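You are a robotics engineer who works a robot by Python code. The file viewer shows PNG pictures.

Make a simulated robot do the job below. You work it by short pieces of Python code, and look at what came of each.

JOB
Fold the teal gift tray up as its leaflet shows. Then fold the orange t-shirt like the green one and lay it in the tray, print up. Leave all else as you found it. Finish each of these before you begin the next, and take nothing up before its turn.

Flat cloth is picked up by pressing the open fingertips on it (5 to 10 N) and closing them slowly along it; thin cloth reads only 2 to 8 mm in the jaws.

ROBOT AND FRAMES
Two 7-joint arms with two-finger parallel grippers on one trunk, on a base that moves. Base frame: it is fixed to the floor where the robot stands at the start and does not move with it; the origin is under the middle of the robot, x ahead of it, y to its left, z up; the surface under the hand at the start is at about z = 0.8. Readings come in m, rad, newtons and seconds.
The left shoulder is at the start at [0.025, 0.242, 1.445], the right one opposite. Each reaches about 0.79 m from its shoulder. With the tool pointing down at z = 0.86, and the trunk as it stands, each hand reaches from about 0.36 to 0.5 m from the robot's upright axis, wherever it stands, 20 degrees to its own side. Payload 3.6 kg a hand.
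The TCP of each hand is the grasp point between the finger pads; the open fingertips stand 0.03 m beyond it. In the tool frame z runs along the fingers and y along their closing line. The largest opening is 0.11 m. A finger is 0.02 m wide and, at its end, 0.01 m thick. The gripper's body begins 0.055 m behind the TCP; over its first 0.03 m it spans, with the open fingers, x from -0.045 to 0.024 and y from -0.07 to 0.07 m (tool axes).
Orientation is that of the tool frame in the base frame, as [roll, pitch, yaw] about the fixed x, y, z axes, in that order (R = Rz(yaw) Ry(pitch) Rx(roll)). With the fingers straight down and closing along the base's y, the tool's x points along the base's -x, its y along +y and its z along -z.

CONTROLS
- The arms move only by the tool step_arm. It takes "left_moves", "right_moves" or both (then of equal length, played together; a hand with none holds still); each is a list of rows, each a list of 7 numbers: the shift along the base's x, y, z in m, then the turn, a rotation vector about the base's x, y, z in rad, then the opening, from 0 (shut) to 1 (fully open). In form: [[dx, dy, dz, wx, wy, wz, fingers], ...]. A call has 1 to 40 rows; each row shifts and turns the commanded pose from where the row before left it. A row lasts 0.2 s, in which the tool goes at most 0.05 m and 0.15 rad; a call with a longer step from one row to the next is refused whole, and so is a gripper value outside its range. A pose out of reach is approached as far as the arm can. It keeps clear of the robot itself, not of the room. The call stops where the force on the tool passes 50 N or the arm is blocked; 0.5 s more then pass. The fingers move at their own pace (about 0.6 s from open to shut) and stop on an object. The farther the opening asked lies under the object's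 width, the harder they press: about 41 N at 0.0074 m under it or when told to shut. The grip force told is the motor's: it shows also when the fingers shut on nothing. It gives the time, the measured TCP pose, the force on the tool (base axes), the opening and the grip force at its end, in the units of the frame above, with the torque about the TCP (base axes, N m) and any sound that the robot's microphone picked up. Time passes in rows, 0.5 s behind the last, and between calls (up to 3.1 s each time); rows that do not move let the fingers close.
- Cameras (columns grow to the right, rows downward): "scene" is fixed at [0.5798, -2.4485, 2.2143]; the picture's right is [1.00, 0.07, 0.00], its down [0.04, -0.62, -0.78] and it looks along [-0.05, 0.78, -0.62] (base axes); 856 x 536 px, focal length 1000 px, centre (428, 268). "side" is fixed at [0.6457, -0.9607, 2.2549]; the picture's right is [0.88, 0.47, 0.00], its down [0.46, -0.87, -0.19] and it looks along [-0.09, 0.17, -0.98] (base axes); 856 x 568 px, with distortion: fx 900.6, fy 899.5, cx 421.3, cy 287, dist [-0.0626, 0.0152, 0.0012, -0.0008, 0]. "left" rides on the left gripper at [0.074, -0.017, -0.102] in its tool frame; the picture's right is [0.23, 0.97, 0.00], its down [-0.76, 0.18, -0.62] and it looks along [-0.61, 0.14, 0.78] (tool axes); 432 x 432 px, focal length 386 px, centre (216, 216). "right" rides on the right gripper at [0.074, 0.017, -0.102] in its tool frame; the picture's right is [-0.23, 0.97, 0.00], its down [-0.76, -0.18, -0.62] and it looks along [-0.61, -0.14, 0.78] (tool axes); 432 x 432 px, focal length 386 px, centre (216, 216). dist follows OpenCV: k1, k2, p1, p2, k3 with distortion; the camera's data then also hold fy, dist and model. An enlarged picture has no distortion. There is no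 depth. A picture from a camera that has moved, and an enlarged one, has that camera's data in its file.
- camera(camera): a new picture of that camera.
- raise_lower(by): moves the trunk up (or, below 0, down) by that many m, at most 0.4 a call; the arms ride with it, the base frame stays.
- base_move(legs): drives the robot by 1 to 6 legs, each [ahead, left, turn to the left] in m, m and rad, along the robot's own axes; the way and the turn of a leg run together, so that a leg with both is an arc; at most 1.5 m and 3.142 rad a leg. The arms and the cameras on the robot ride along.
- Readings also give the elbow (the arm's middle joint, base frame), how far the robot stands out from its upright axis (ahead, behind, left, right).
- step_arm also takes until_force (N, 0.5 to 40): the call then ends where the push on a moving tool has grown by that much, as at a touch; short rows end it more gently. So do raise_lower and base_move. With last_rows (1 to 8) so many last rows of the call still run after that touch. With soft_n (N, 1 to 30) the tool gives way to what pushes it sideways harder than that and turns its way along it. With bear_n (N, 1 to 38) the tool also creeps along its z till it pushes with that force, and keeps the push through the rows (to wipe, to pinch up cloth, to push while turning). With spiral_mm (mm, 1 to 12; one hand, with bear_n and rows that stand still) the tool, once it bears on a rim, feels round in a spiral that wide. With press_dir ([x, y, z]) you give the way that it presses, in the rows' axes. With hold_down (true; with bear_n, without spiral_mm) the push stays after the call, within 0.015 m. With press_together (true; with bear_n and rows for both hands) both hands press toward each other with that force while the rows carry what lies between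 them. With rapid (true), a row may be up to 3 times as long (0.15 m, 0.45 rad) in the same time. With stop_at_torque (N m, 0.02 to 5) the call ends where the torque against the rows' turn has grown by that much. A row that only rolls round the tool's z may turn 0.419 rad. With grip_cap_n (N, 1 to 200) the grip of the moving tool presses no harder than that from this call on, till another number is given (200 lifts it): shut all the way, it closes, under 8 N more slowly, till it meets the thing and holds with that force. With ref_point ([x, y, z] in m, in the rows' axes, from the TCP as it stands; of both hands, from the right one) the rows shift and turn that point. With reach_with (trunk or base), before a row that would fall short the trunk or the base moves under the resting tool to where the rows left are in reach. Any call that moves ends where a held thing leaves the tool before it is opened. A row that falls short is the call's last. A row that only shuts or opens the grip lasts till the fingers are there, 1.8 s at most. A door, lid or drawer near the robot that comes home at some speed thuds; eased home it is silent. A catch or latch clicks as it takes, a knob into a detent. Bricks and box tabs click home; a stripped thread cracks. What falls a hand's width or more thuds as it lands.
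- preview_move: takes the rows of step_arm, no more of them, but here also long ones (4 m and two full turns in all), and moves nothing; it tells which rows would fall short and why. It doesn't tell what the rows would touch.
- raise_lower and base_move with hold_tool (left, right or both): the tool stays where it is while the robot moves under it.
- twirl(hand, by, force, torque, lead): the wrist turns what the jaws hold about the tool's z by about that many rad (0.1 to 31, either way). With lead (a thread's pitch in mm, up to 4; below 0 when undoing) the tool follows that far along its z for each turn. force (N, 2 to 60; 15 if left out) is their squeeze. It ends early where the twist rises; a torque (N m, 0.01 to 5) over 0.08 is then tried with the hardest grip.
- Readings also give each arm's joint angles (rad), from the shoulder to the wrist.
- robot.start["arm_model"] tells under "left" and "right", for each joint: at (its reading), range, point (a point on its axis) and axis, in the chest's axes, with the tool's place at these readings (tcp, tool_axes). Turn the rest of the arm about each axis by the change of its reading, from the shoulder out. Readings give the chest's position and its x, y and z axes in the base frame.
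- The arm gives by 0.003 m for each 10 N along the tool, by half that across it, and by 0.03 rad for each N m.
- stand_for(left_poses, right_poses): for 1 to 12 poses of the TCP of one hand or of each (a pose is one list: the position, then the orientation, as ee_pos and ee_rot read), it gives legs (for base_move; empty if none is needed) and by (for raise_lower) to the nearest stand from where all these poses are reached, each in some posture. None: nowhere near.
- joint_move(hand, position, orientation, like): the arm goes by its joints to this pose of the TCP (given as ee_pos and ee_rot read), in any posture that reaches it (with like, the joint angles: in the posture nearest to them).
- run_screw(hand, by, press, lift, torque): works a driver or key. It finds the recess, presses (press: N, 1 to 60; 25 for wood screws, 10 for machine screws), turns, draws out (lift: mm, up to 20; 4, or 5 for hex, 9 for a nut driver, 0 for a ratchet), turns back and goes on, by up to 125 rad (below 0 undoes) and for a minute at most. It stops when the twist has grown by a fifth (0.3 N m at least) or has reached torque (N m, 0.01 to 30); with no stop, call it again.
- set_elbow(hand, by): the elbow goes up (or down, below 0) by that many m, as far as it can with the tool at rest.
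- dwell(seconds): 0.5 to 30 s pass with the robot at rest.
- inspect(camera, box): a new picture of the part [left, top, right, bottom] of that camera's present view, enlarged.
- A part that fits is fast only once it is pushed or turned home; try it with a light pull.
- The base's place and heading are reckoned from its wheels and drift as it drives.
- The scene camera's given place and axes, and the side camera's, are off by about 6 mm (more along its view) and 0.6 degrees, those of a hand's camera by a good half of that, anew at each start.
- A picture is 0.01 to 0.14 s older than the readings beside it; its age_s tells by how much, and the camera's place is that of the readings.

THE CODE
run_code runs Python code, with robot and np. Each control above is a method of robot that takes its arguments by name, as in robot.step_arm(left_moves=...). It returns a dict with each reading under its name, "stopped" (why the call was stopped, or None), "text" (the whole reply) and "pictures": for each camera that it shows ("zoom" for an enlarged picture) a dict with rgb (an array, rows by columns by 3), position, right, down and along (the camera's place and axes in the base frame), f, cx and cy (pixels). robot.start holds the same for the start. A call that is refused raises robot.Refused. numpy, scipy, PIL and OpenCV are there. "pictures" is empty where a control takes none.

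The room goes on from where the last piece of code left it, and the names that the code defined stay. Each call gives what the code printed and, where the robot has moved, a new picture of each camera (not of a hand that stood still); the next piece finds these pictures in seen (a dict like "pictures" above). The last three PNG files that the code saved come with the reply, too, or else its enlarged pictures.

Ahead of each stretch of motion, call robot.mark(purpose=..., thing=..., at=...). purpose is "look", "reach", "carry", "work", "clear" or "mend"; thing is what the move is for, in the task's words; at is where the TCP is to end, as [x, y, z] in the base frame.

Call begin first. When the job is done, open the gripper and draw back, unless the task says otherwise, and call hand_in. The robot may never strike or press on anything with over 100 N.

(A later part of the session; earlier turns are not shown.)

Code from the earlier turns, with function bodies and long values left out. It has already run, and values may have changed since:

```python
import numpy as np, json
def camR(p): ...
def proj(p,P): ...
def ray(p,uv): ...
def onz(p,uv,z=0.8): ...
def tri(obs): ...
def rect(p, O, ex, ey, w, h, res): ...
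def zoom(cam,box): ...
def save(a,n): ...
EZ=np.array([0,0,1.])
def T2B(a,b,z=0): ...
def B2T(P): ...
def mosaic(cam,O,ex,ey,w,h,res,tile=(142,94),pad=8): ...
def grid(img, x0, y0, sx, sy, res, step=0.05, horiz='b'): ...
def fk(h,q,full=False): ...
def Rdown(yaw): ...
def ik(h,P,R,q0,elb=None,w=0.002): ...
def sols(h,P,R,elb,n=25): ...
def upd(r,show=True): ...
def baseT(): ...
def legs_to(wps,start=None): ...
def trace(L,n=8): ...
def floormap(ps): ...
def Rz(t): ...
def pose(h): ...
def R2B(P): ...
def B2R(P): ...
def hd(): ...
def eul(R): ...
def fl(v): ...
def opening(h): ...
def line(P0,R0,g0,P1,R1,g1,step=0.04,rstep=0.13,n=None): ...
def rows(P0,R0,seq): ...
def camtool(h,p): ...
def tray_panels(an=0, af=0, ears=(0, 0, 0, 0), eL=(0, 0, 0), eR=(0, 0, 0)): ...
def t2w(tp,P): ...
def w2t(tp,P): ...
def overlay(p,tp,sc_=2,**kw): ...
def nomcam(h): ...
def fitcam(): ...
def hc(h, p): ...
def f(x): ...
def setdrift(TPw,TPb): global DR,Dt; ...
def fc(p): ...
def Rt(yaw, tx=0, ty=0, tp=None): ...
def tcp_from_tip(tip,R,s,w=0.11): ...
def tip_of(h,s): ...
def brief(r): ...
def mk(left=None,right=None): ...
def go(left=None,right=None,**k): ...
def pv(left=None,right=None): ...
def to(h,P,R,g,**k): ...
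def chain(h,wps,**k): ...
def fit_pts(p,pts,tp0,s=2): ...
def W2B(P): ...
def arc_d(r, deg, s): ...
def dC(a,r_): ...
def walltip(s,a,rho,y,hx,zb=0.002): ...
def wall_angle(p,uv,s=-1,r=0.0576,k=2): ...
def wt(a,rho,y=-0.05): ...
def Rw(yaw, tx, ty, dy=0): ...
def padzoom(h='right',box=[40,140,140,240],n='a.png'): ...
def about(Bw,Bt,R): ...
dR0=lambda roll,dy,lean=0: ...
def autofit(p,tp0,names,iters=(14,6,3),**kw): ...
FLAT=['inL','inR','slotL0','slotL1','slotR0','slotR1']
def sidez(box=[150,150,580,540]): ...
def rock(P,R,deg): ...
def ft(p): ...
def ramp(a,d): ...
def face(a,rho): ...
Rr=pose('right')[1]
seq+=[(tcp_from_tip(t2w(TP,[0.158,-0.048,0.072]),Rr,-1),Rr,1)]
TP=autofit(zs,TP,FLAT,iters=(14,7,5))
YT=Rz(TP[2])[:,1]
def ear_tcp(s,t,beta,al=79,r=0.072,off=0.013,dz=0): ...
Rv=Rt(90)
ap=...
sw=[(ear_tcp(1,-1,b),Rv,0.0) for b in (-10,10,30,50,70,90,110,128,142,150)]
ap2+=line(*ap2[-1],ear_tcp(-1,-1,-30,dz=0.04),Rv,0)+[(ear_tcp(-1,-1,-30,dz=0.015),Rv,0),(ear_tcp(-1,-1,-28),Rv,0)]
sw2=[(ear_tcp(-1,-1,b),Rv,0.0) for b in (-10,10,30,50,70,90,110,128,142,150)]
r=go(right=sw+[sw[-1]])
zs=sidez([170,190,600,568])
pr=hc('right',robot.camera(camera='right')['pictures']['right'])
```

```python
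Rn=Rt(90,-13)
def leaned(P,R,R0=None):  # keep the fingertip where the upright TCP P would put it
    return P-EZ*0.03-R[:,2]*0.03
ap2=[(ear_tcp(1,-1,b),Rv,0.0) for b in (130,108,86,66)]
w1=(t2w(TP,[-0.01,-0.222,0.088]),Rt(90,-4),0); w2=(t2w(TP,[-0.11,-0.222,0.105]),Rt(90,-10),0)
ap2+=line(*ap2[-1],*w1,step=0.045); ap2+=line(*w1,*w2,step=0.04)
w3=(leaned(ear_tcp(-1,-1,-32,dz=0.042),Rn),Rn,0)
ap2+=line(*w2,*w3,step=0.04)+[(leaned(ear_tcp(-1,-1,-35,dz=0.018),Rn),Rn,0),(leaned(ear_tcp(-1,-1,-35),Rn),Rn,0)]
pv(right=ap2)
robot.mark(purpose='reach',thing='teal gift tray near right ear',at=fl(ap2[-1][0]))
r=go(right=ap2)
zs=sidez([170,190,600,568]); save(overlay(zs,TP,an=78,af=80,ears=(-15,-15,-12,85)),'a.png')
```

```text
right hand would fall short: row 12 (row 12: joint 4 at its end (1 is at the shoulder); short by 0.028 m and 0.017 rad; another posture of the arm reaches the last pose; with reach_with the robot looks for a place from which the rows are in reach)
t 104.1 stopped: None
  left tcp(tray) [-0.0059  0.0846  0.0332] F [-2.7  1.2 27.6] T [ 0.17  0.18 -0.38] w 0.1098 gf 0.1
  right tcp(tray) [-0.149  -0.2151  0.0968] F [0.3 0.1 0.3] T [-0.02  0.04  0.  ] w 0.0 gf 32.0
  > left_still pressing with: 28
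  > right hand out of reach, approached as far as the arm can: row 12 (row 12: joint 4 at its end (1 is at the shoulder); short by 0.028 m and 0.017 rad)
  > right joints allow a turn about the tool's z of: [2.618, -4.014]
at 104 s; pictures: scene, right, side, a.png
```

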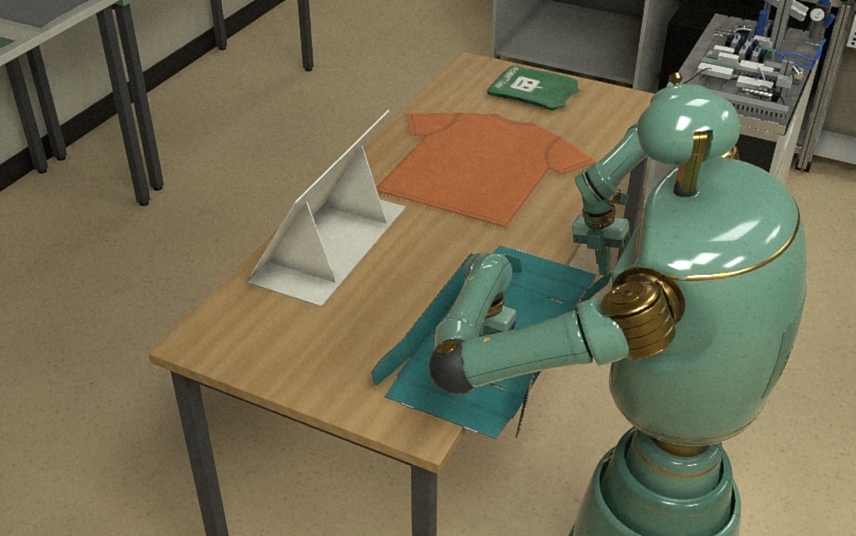

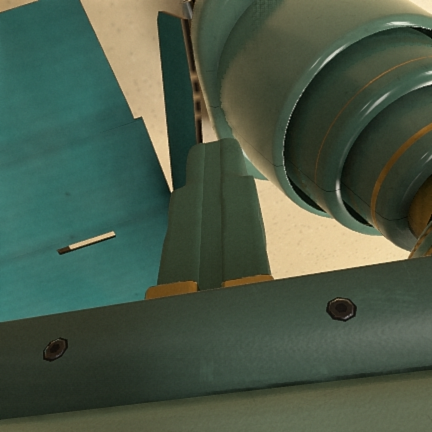

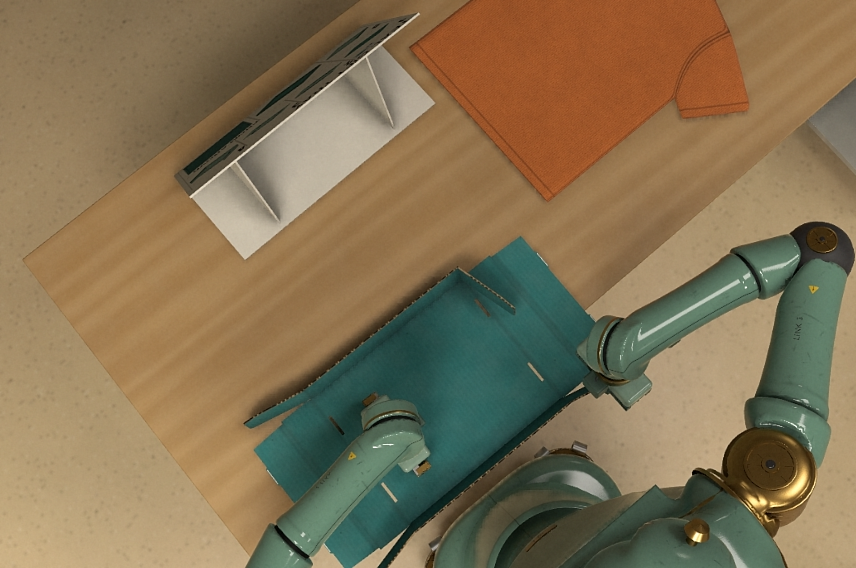

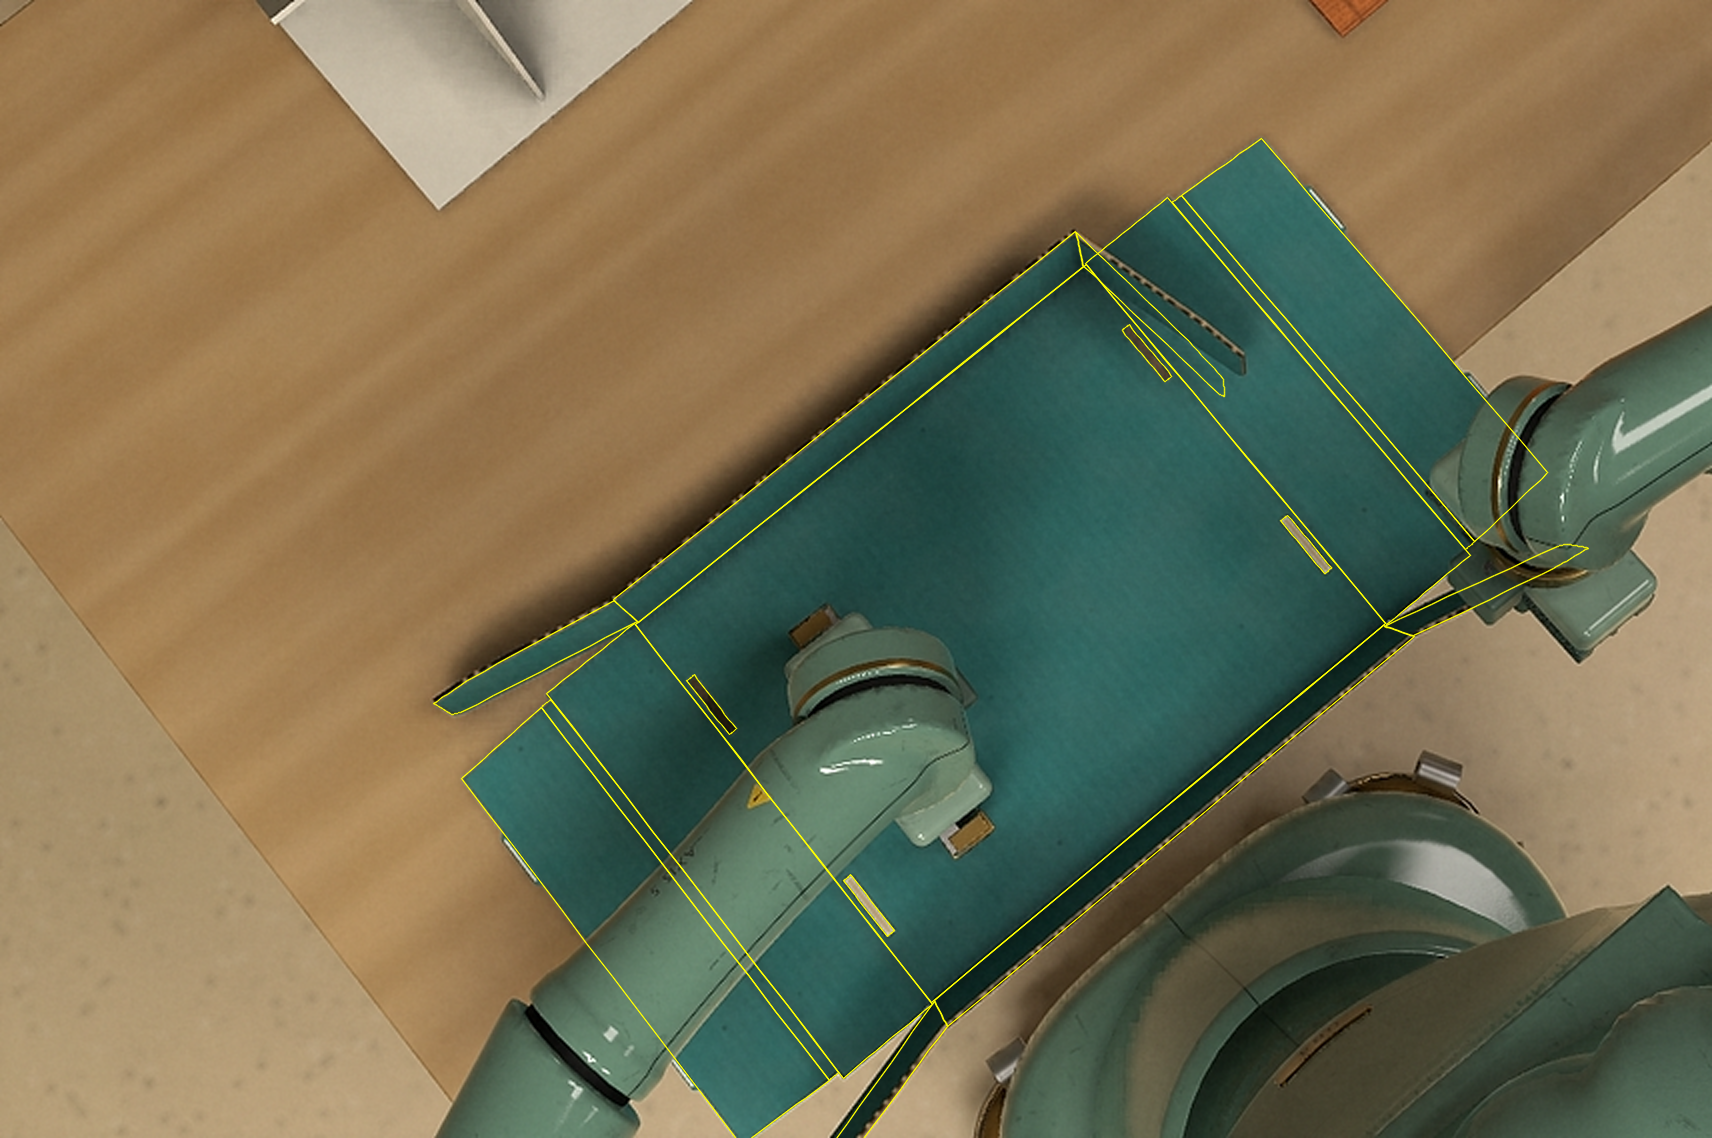

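```python
def lp(P,deg,yaw=90): R=Rt(yaw,deg); return (leaned(P,R),R,0.0)
ap2=[lp(t2w(TP,[-0.172,-0.213,0.097]),-18),lp(ear_tcp(-1,-1,-35,dz=0.036),-23),lp(ear_tcp(-1,-1,-36,dz=0.016),-22),lp(ear_tcp(-1,-1,-35),-19)]
sw2=[lp(ear_tcp(-1,-1,b),l) for b,l in ((-16,-15),(5,-10),(27,-5),(48,-1),(69,0),(90,0),(110,0),(128,0),(143,0),(154,0),(154,0))]
def pvok(left=None,right=None):
    t=robot.preview_move(**mk(left,right))['text']; print(t); return t.strip().startswith('every row is in reach')
if pvok(right=ap2+sw2):
    robot.mark(purpose='work',thing='teal gift tray near right ear',at=fl(sw2[-1][0]))
    r=go(right=ap2+sw2)
    pr=hc('right',robot.camera(camera='right')['pictures']['right']); save(overlay(pr,TP,an=78,af=80,ears=(-15,155,-12,76)),'b.png')
```

```text
every row is in reach
t 107.4 stopped: None
  left tcp(tray) [-0.0058  0.0845  0.0332] F [-2.7  1.2 27.9] T [ 0.16  0.19 -0.36] w 0.1098 gf 0.0
  right tcp(tray) [-0.0934 -0.0973  0.0657] F [ 0.4 -0.5  0. ] T [-0.02  0.05  0.01] w 0.0 gf 31.3
  > left_still pressing with: 28
  > right joints allow a turn about the tool's z of: [2.269, -3.84]
at 107 s; pictures: scene, right, side, b.png
```

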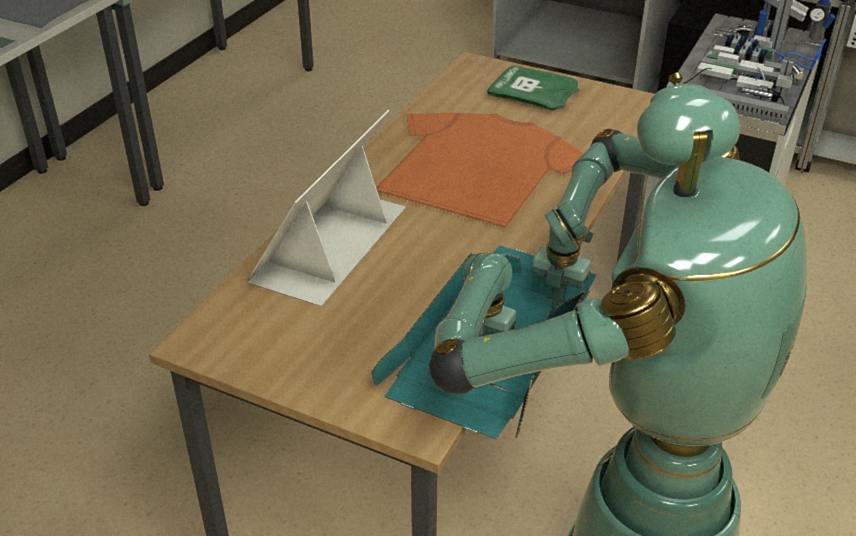

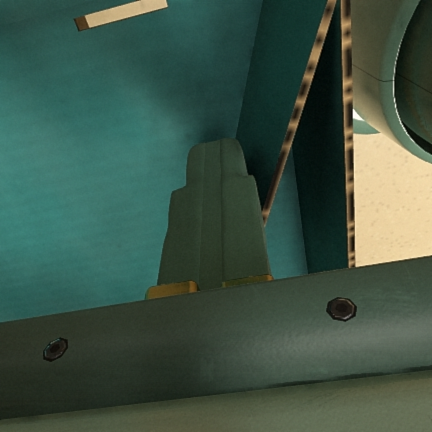

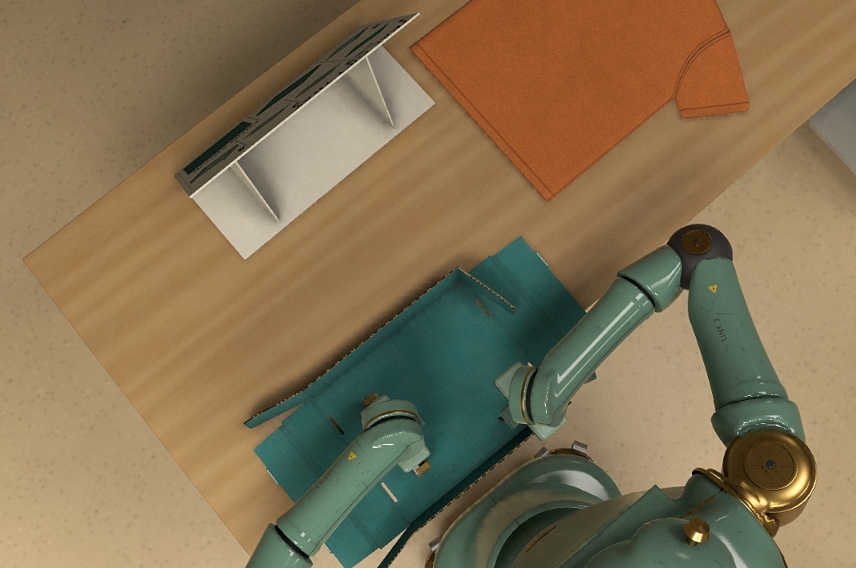

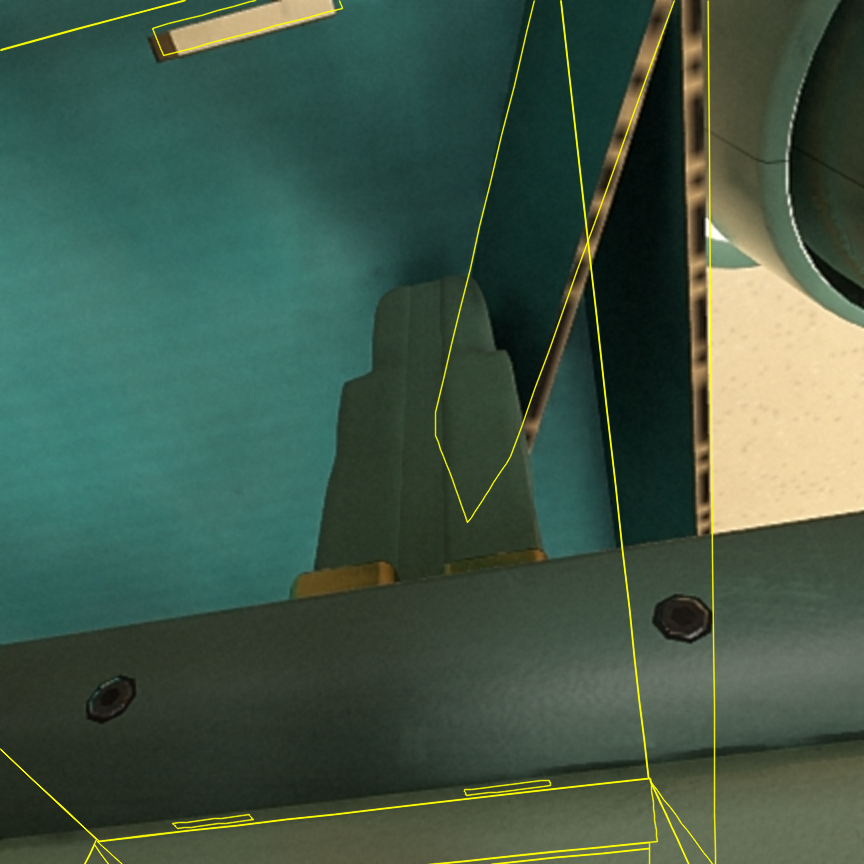

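```python
g=0.8
seq=[(ear_tcp(-1,-1,135),Rv,0),(ear_tcp(-1,-1,112,dz=0.006),Rv,0),(ear_tcp(-1,-1,92,dz=0.016),Rv,0),(ear_tcp(-1,-1,86,dz=0.034),Rv,0)]
w1=(t2w(TP,[-0.02,-0.115,0.105]),Rv,0.3); w2=(t2w(TP,[0.018,-0.078,0.065]),Rv,g); w3=(t2w(TP,[0.018,-0.075,0.040]),Rv,g)
seq+=line(*seq[-1],*w1,step=0.035)+line(*w1,*w2,step=0.03)+line(*w2,*w3,step=0.015)
if pvok(right=seq):
    robot.mark(purpose='reach',thing='teal gift tray',at=fl(t2w(TP,[0.018,-0.075,0.033])))
    r=go(right=seq)
    P,R=pose('right')
    r=go(right=[(P-EZ*0.003,R,g),(P-EZ*0.006,R,g)]+[(P-EZ*0.006,R,g)]*3,bear_n=22,hold_down=True)
    zs=sidez([170,190,600,568]); save(overlay(zs,TP,an=78,af=80,ears=(-15,80,-12,76)),'a.png')
```

```text
every row is in reach
t 110.2 stopped: None
  left tcp(tray) [-0.0057  0.0845  0.0332] F [-2.7  0.6 27.5] T [ 0.16  0.2  -0.36] w 0.1098 gf 0.0
  right tcp(tray) [ 0.0181 -0.0742  0.0396] F [0.1 0.  0.5] T [-0.03  0.03  0.01] w 0.0882 gf 0.0
  > left_still pressing with: 28
  > right joints allow a turn about the tool's z of: [2.618, -3.316]
t 111.4 stopped: None
  left tcp(tray) [-0.0057  0.0845  0.0332] F [-0.6  0.6 26.6] T [ 0.14  0.15 -0.36] w 0.1098 gf 0.0
  right tcp(tray) [ 0.0181 -0.0741  0.0346] F [-0.7 -3.7 22.7] T [-0.17  0.21 -0.01] w 0.0882 gf 0.0
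  > left_mean force: [-0.29, -0.91, 28.61]
  > left_still pressing with: 28
  > right_mean force: [2.24, 3.02, 24.93]
  > right_still pressing with: 22
  > right joints allow a turn about the tool's z of: [2.618, -3.316]
at 111 s; pictures: scene, right, side, a.png
```

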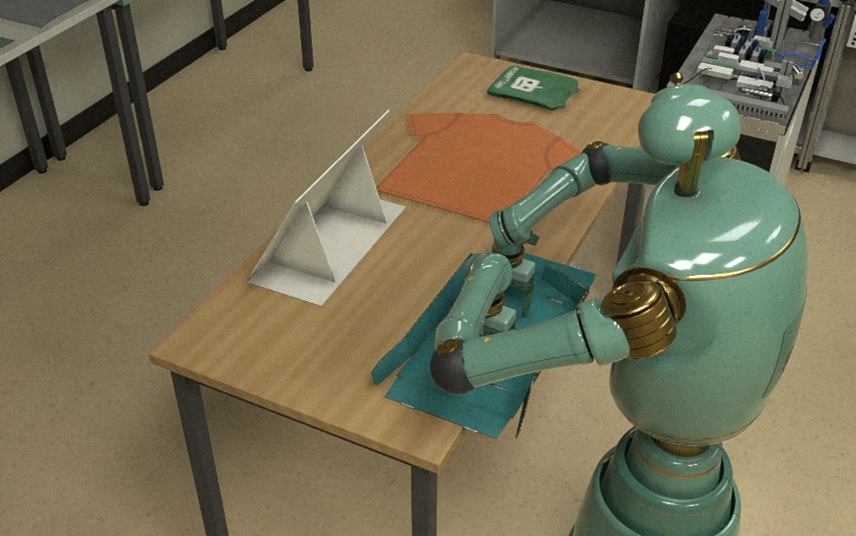

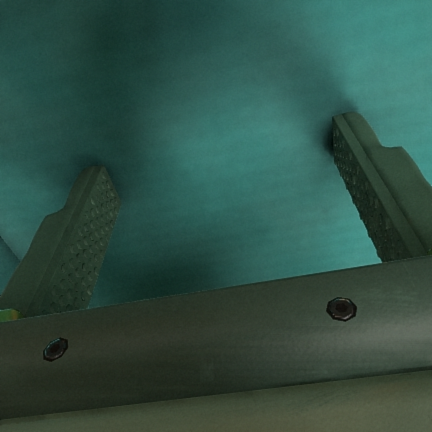

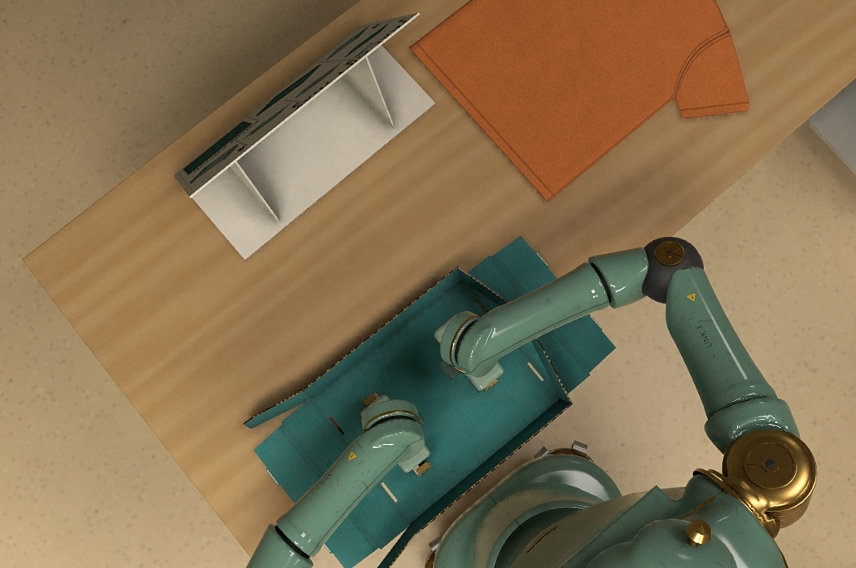

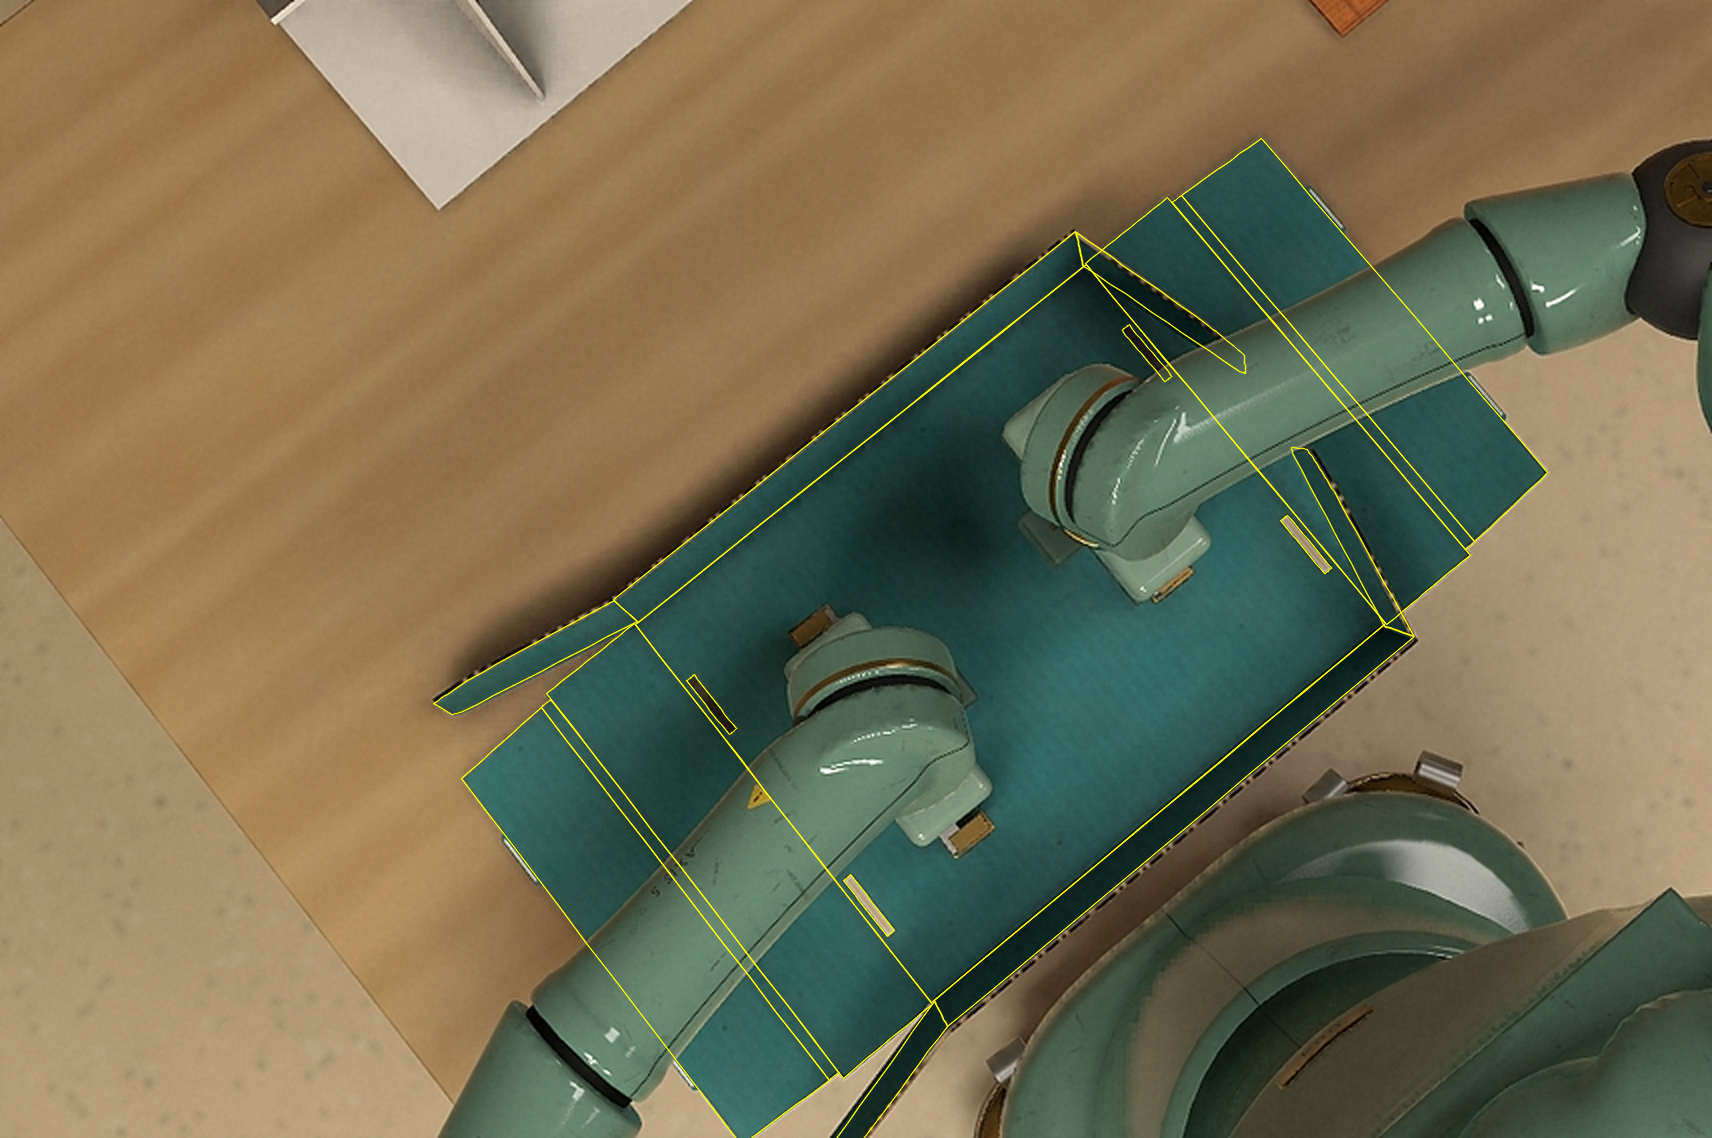

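```python
Rl=Rt(-90)
P,R=pose('left')
seq=chain('left',[(P+EZ*0.035,Rl,1),(t2w(TP,[0.03,0.12,0.115]),Rl,0.5),(t2w(TP,[0.12,0.195,0.115]),Rl,0.0),(ear_tcp(1,1,-27,dz=0.048),Rl,0)],step=0.04)
if pvok(left=seq):
    robot.mark(purpose='reach',thing='teal gift tray far left ear',at=fl(ear_tcp(1,1,-27)))
    r=go(left=seq); print(w2t(TP,seq[-1][0]))
    pl=hc('left',robot.camera(camera='left')['pictures']['left']); save(overlay(pl,TP,an=77,af=79,ears=(-15,80,-12,76)),'b.png')
```

```text
every row is in reach
t 114.2 stopped: None
  left tcp(tray) [0.1804 0.2156 0.0893] F [ 0.3 -0.2 -0.4] T [ 0.01  0.03 -0.01] w 0.0 gf 28.4
  right tcp(tray) [ 0.0182 -0.0741  0.0347] F [-3.9 -3.7 23.2] T [-0.16  0.15 -0.02] w 0.0882 gf 0.0
  > right_still pressing with: 22
  > left joints allow a turn about the tool's z of: [2.793, -3.316]
[0.179  0.2143 0.1008]
at 114 s; pictures: scene, left, side, b.png
```

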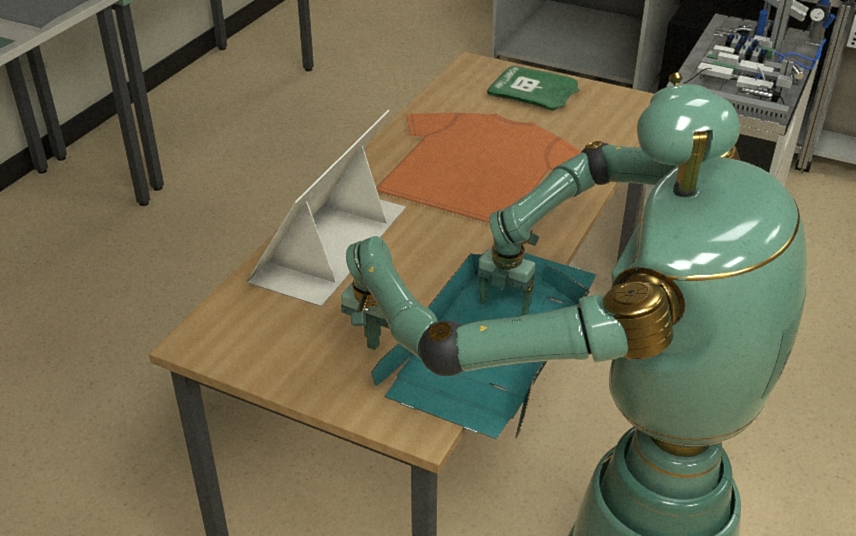

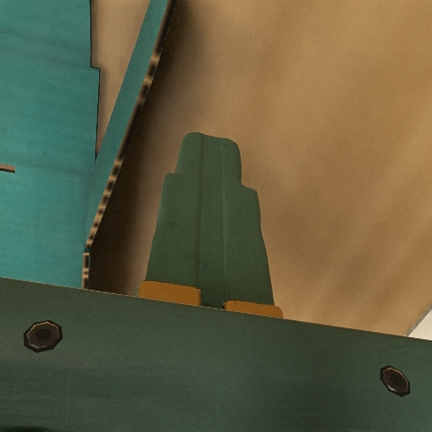

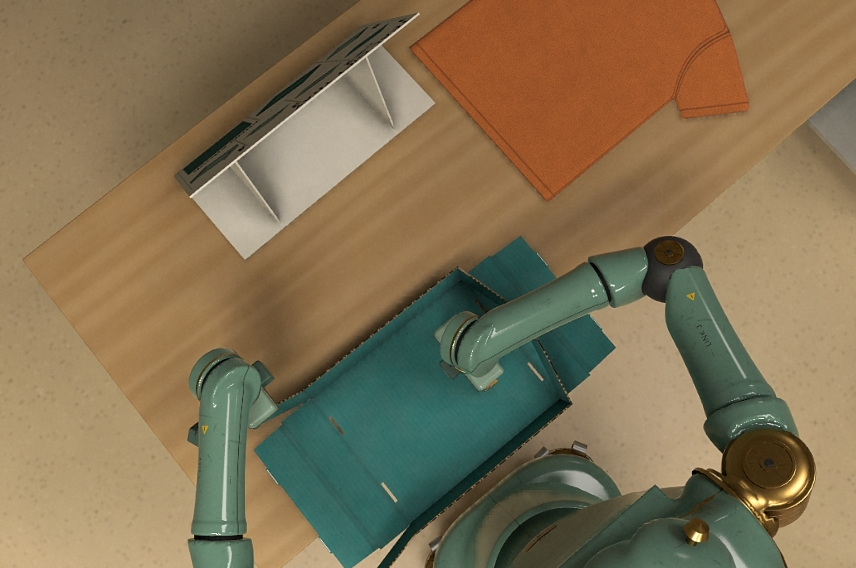

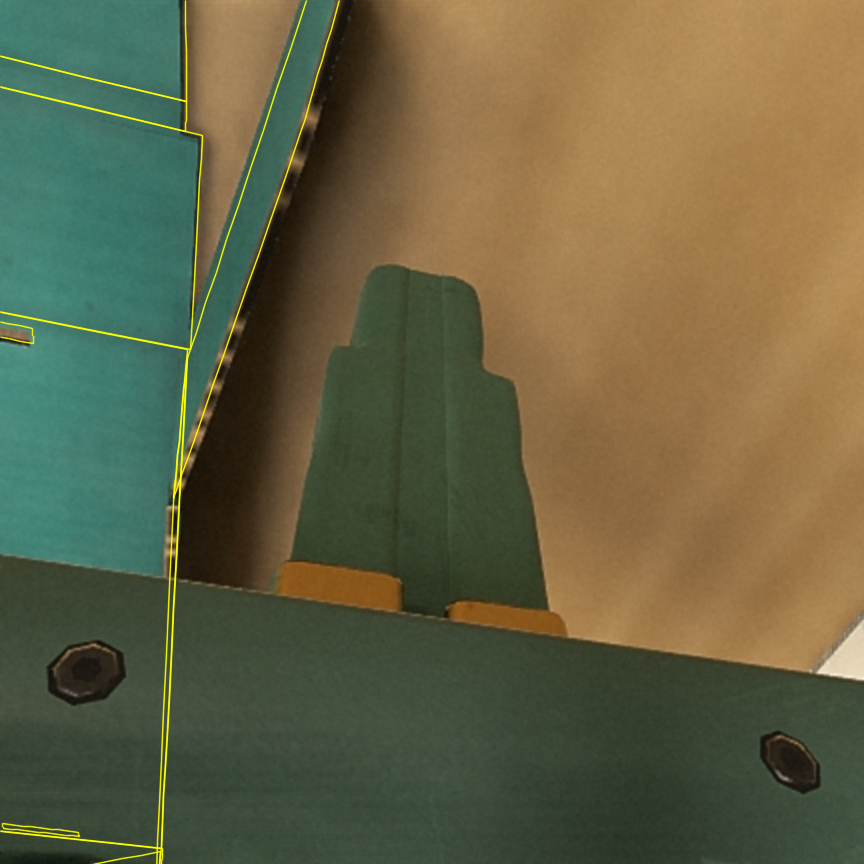

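```python
lq=lambda P,deg: lp(P,deg,-90)
s1=[(ear_tcp(1,1,-26,dz=0.015),Rl,0),(ear_tcp(1,1,-25),Rl,0)]+[(ear_tcp(1,1,b),Rl,0.0) for b in (-10,10,30,50,70,90,110,128,143,154,154,154)]
s2=[(ear_tcp(1,1,b),Rl,0.0) for b in (132,108,86,66)]
w1=lq(t2w(TP,[-0.01,0.222,0.088]),-5); w2=lq(t2w(TP,[-0.11,0.222,0.102]),-17)
s2+=line(*s2[-1],*w1,step=0.045); s2+=line(*w1,*w2,step=0.04)
s2+=[lq(t2w(TP,[-0.145,0.217,0.101]),-21),lq(t2w(TP,[-0.172,0.213,0.097]),-24),lq(ear_tcp(-1,1,-35,dz=0.036),-25),lq(ear_tcp(-1,1,-36,dz=0.016),-23),lq(ear_tcp(-1,1,-35),-20)]
s3=[lq(ear_tcp(-1,1,b),l) for b,l in ((-16,-16),(5,-11),(27,-6),(48,-1),(69,0),(90,0),(110,0),(128,0),(143,0),(154,0),(154,0))]
print(len(s1),len(s2),len(s3))
if pvok(left=(s1+s2+s3)[:40]):
    robot.mark(purpose='work',thing='teal gift tray far left ear',at=fl(s1[-1][0]))
    r=go(left=s1)
    robot.mark(purpose='reach',thing='teal gift tray near left ear',at=fl(s2[-1][0]))
    r=go(left=s2)
    robot.mark(purpose='work',thing='teal gift tray near left ear',at=fl(s3[-1][0]))
    r=go(left=s3)
    pl=hc('left',robot.camera(camera='left')['pictures']['left']); save(overlay(pl,TP,an=77,af=79,ears=(155,80,78,76)),'b.png')
```

```text
14 14 11
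every row is in reach
t 117.4 stopped: None
  left tcp(tray) [0.0926 0.0965 0.065 ] F [0.1 0.3 0. ] T [ 0.02  0.05 -0.01] w 0.0 gf 27.8
  right tcp(tray) [ 0.0183 -0.074   0.0347] F [-3.7 -3.3 21.1] T [-0.17  0.12 -0.01] w 0.0882 gf 0.2
  > left_mean force: [-0.26, -0.01, 0.07]
  > right_mean force: [4.62, 1.47, 20.9]
  > right_still pressing with: 22
  > left joints allow a turn about the tool's z of: [3.316, -2.967]
t 121.3 stopped: None
  left tcp(tray) [-0.1764  0.2084  0.0499] F [0.1 0.3 0. ] T [-0.05  0.01  0.  ] w 0.0 gf 27.6
  right tcp(tray) [ 0.0184 -0.0739  0.0347] F [-3.3 -3.8 23.1] T [-0.19  0.17 -0.01] w 0.0882 gf 0.0
  > right_still pressing with: 22
  > left joints allow a turn about the tool's z of: [4.014, -2.618]
t 123.9 stopped: None
  left tcp(tray) [-0.0936  0.0965  0.0649] F [ 0.4 -0.   0.1] T [ 0.04  0.04 -0.01] w 0.0 gf 28.2
  right tcp(tray) [ 0.0184 -0.0739  0.0347] F [-3.7 -3.7 20.6] T [-0.2   0.1  -0.03] w 0.0882 gf 0.1
  > right_still pressing with: 22
  > left joints allow a turn about the tool's z of: [4.014, -2.269]
at 124 s; pictures: scene, left, side, b.png
```

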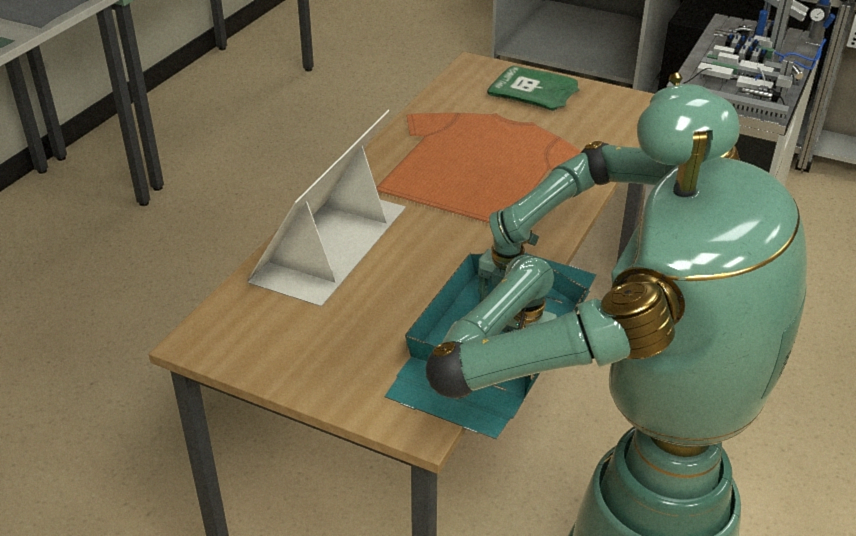

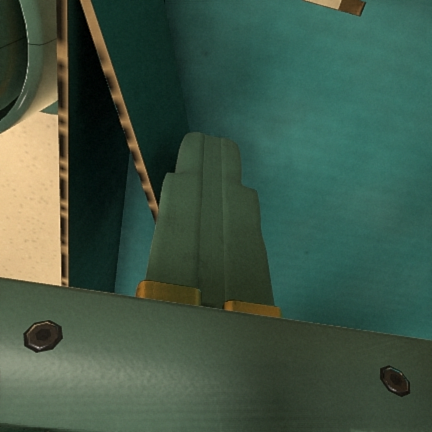

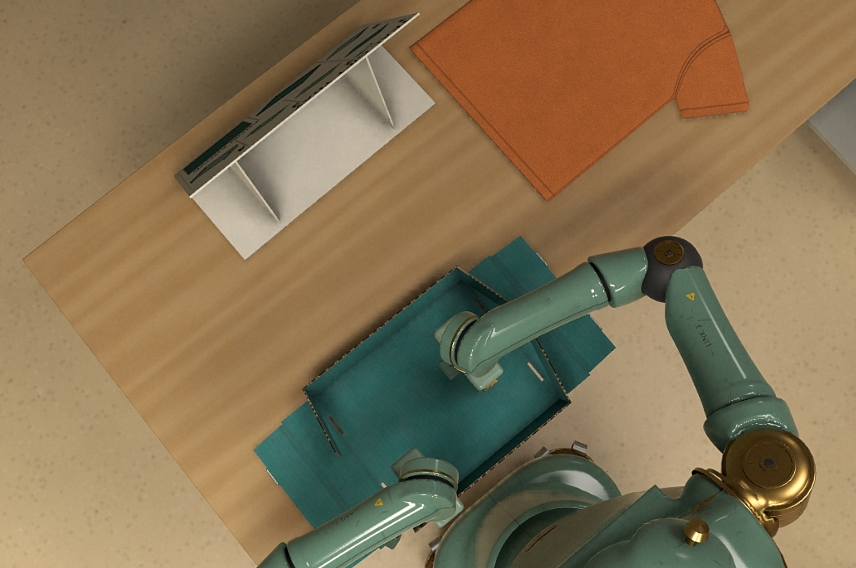

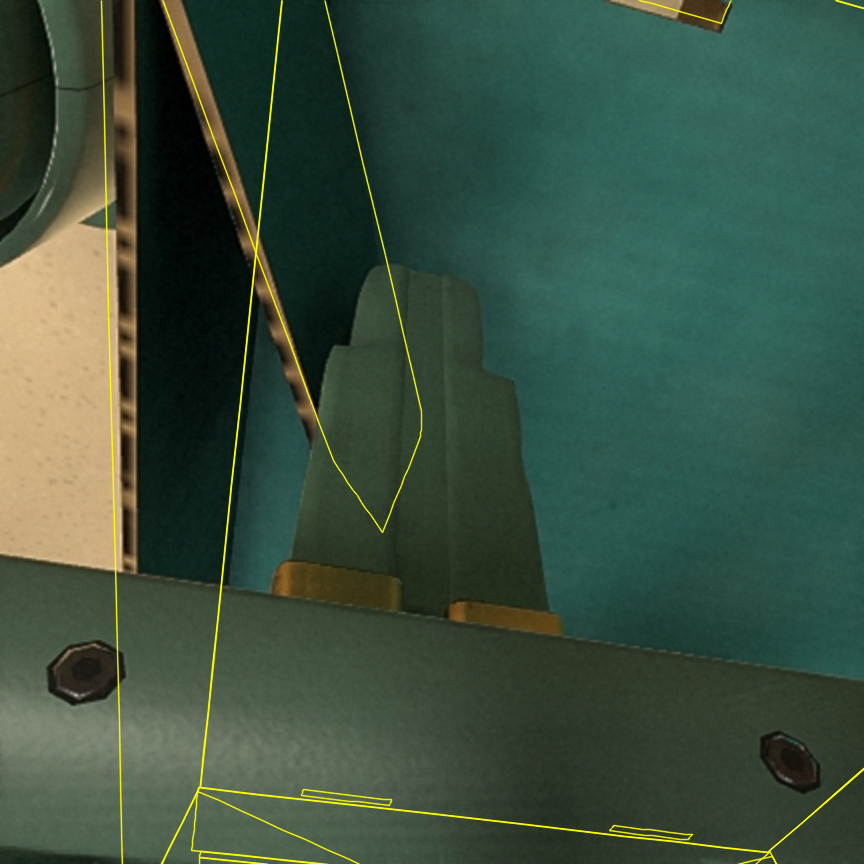

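```python
def endpt(t,gam,phi,rho,x):
    # point on the outer face of the inner panel, rho from its hinge
    u=lambda a: np.array([0,t*np.cos(np.radians(a)),np.sin(np.radians(a))])
    nout=np.array([0,t*np.sin(np.radians(gam+phi)),-np.cos(np.radians(gam+phi))])
    return np.array([x,t*0.158,0.0025])+0.0597*u(gam)+0.0066*u(gam+phi/2)+rho*u(gam+phi)+0.001*nout
def Re(t,lean): return Rt(0,0,-t*lean)   # lean>0: fingers point inward
def kpose(t,p,lean,w=0.0,k=0.009):
    R=Re(t,lean); K=np.array([0,-t*(w/2+k),0.029])
    return (t2w(TP,p)-R@K,R,w/0.11)
def endramp(t,gam,phi,x,lean,d=0.014):
    if gam+phi<90-lean:
        e=endpt(t,gam,phi,0.0585,x); return kpose(t,e+d*np.array([0,-t*np.sin(np.radians(lean)),-np.cos(np.radians(lean))]),lean)
    return kpose(t,endpt(t,gam,phi,0.0585-d,x),lean)
t=1
s1=[(ear_tcp(-1,1,135),Rl,0),(ear_tcp(-1,1,112,dz=0.006),Rl,0),(ear_tcp(-1,1,92,dz=0.016),Rt(-84),0),(ear_tcp(-1,1,76,dz=0.030),Rt(-76),0)]
w1=(t2w(TP,[-0.068,0.27,0.085]),Rt(-30,0,-15),0); w2=kpose(1,[-0.068,0.298,0.012],35); w3=kpose(1,[-0.068,0.292,-0.012],35)
s1+=line(*s1[-1],*w1,rstep=0.14)+line(*w1,*w2,rstep=0.14)+[w3]
w4=endramp(1,0,0,-0.068,35); w4=(w4[0]+YT*0.003,w4[1],0); s1+=[w4]
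print(len(s1),w2t(TP,w4[0]))
if pvok(left=s1):
    robot.mark(purpose='reach',thing='teal gift tray left end wall',at=fl(s1[-1][0]))
    r=go(left=s1)
    pl=hc('left',robot.camera(camera='left')['pictures']['left']); save(overlay(pl,TP,an=77,af=79,ears=(80,80,80,76)),'b.png')
    zs=sidez([170,190,600,568]); save(overlay(zs,TP,an=77,af=79,ears=(80,80,80,76)),'a.png')
```

```text
18 [-0.068   0.3018  0.0086]
every row is in reach
t 127.9 stopped: None
  left tcp(tray) [-0.0673  0.3018  0.0081] F [ 0.4 -0.1  0.1] T [ 0.01  0.04 -0.03] w 0.0 gf 27.6
  right tcp(tray) [ 0.0185 -0.0739  0.0347] F [-3.7 -4.2 21. ] T [-0.17  0.09 -0.02] w 0.0882 gf 0.1
  > right_still pressing with: 22
  > left joints allow a turn about the tool's z of: [3.491, -2.443]
at 128 s; pictures: scene, left, side, b.png, a.png
```

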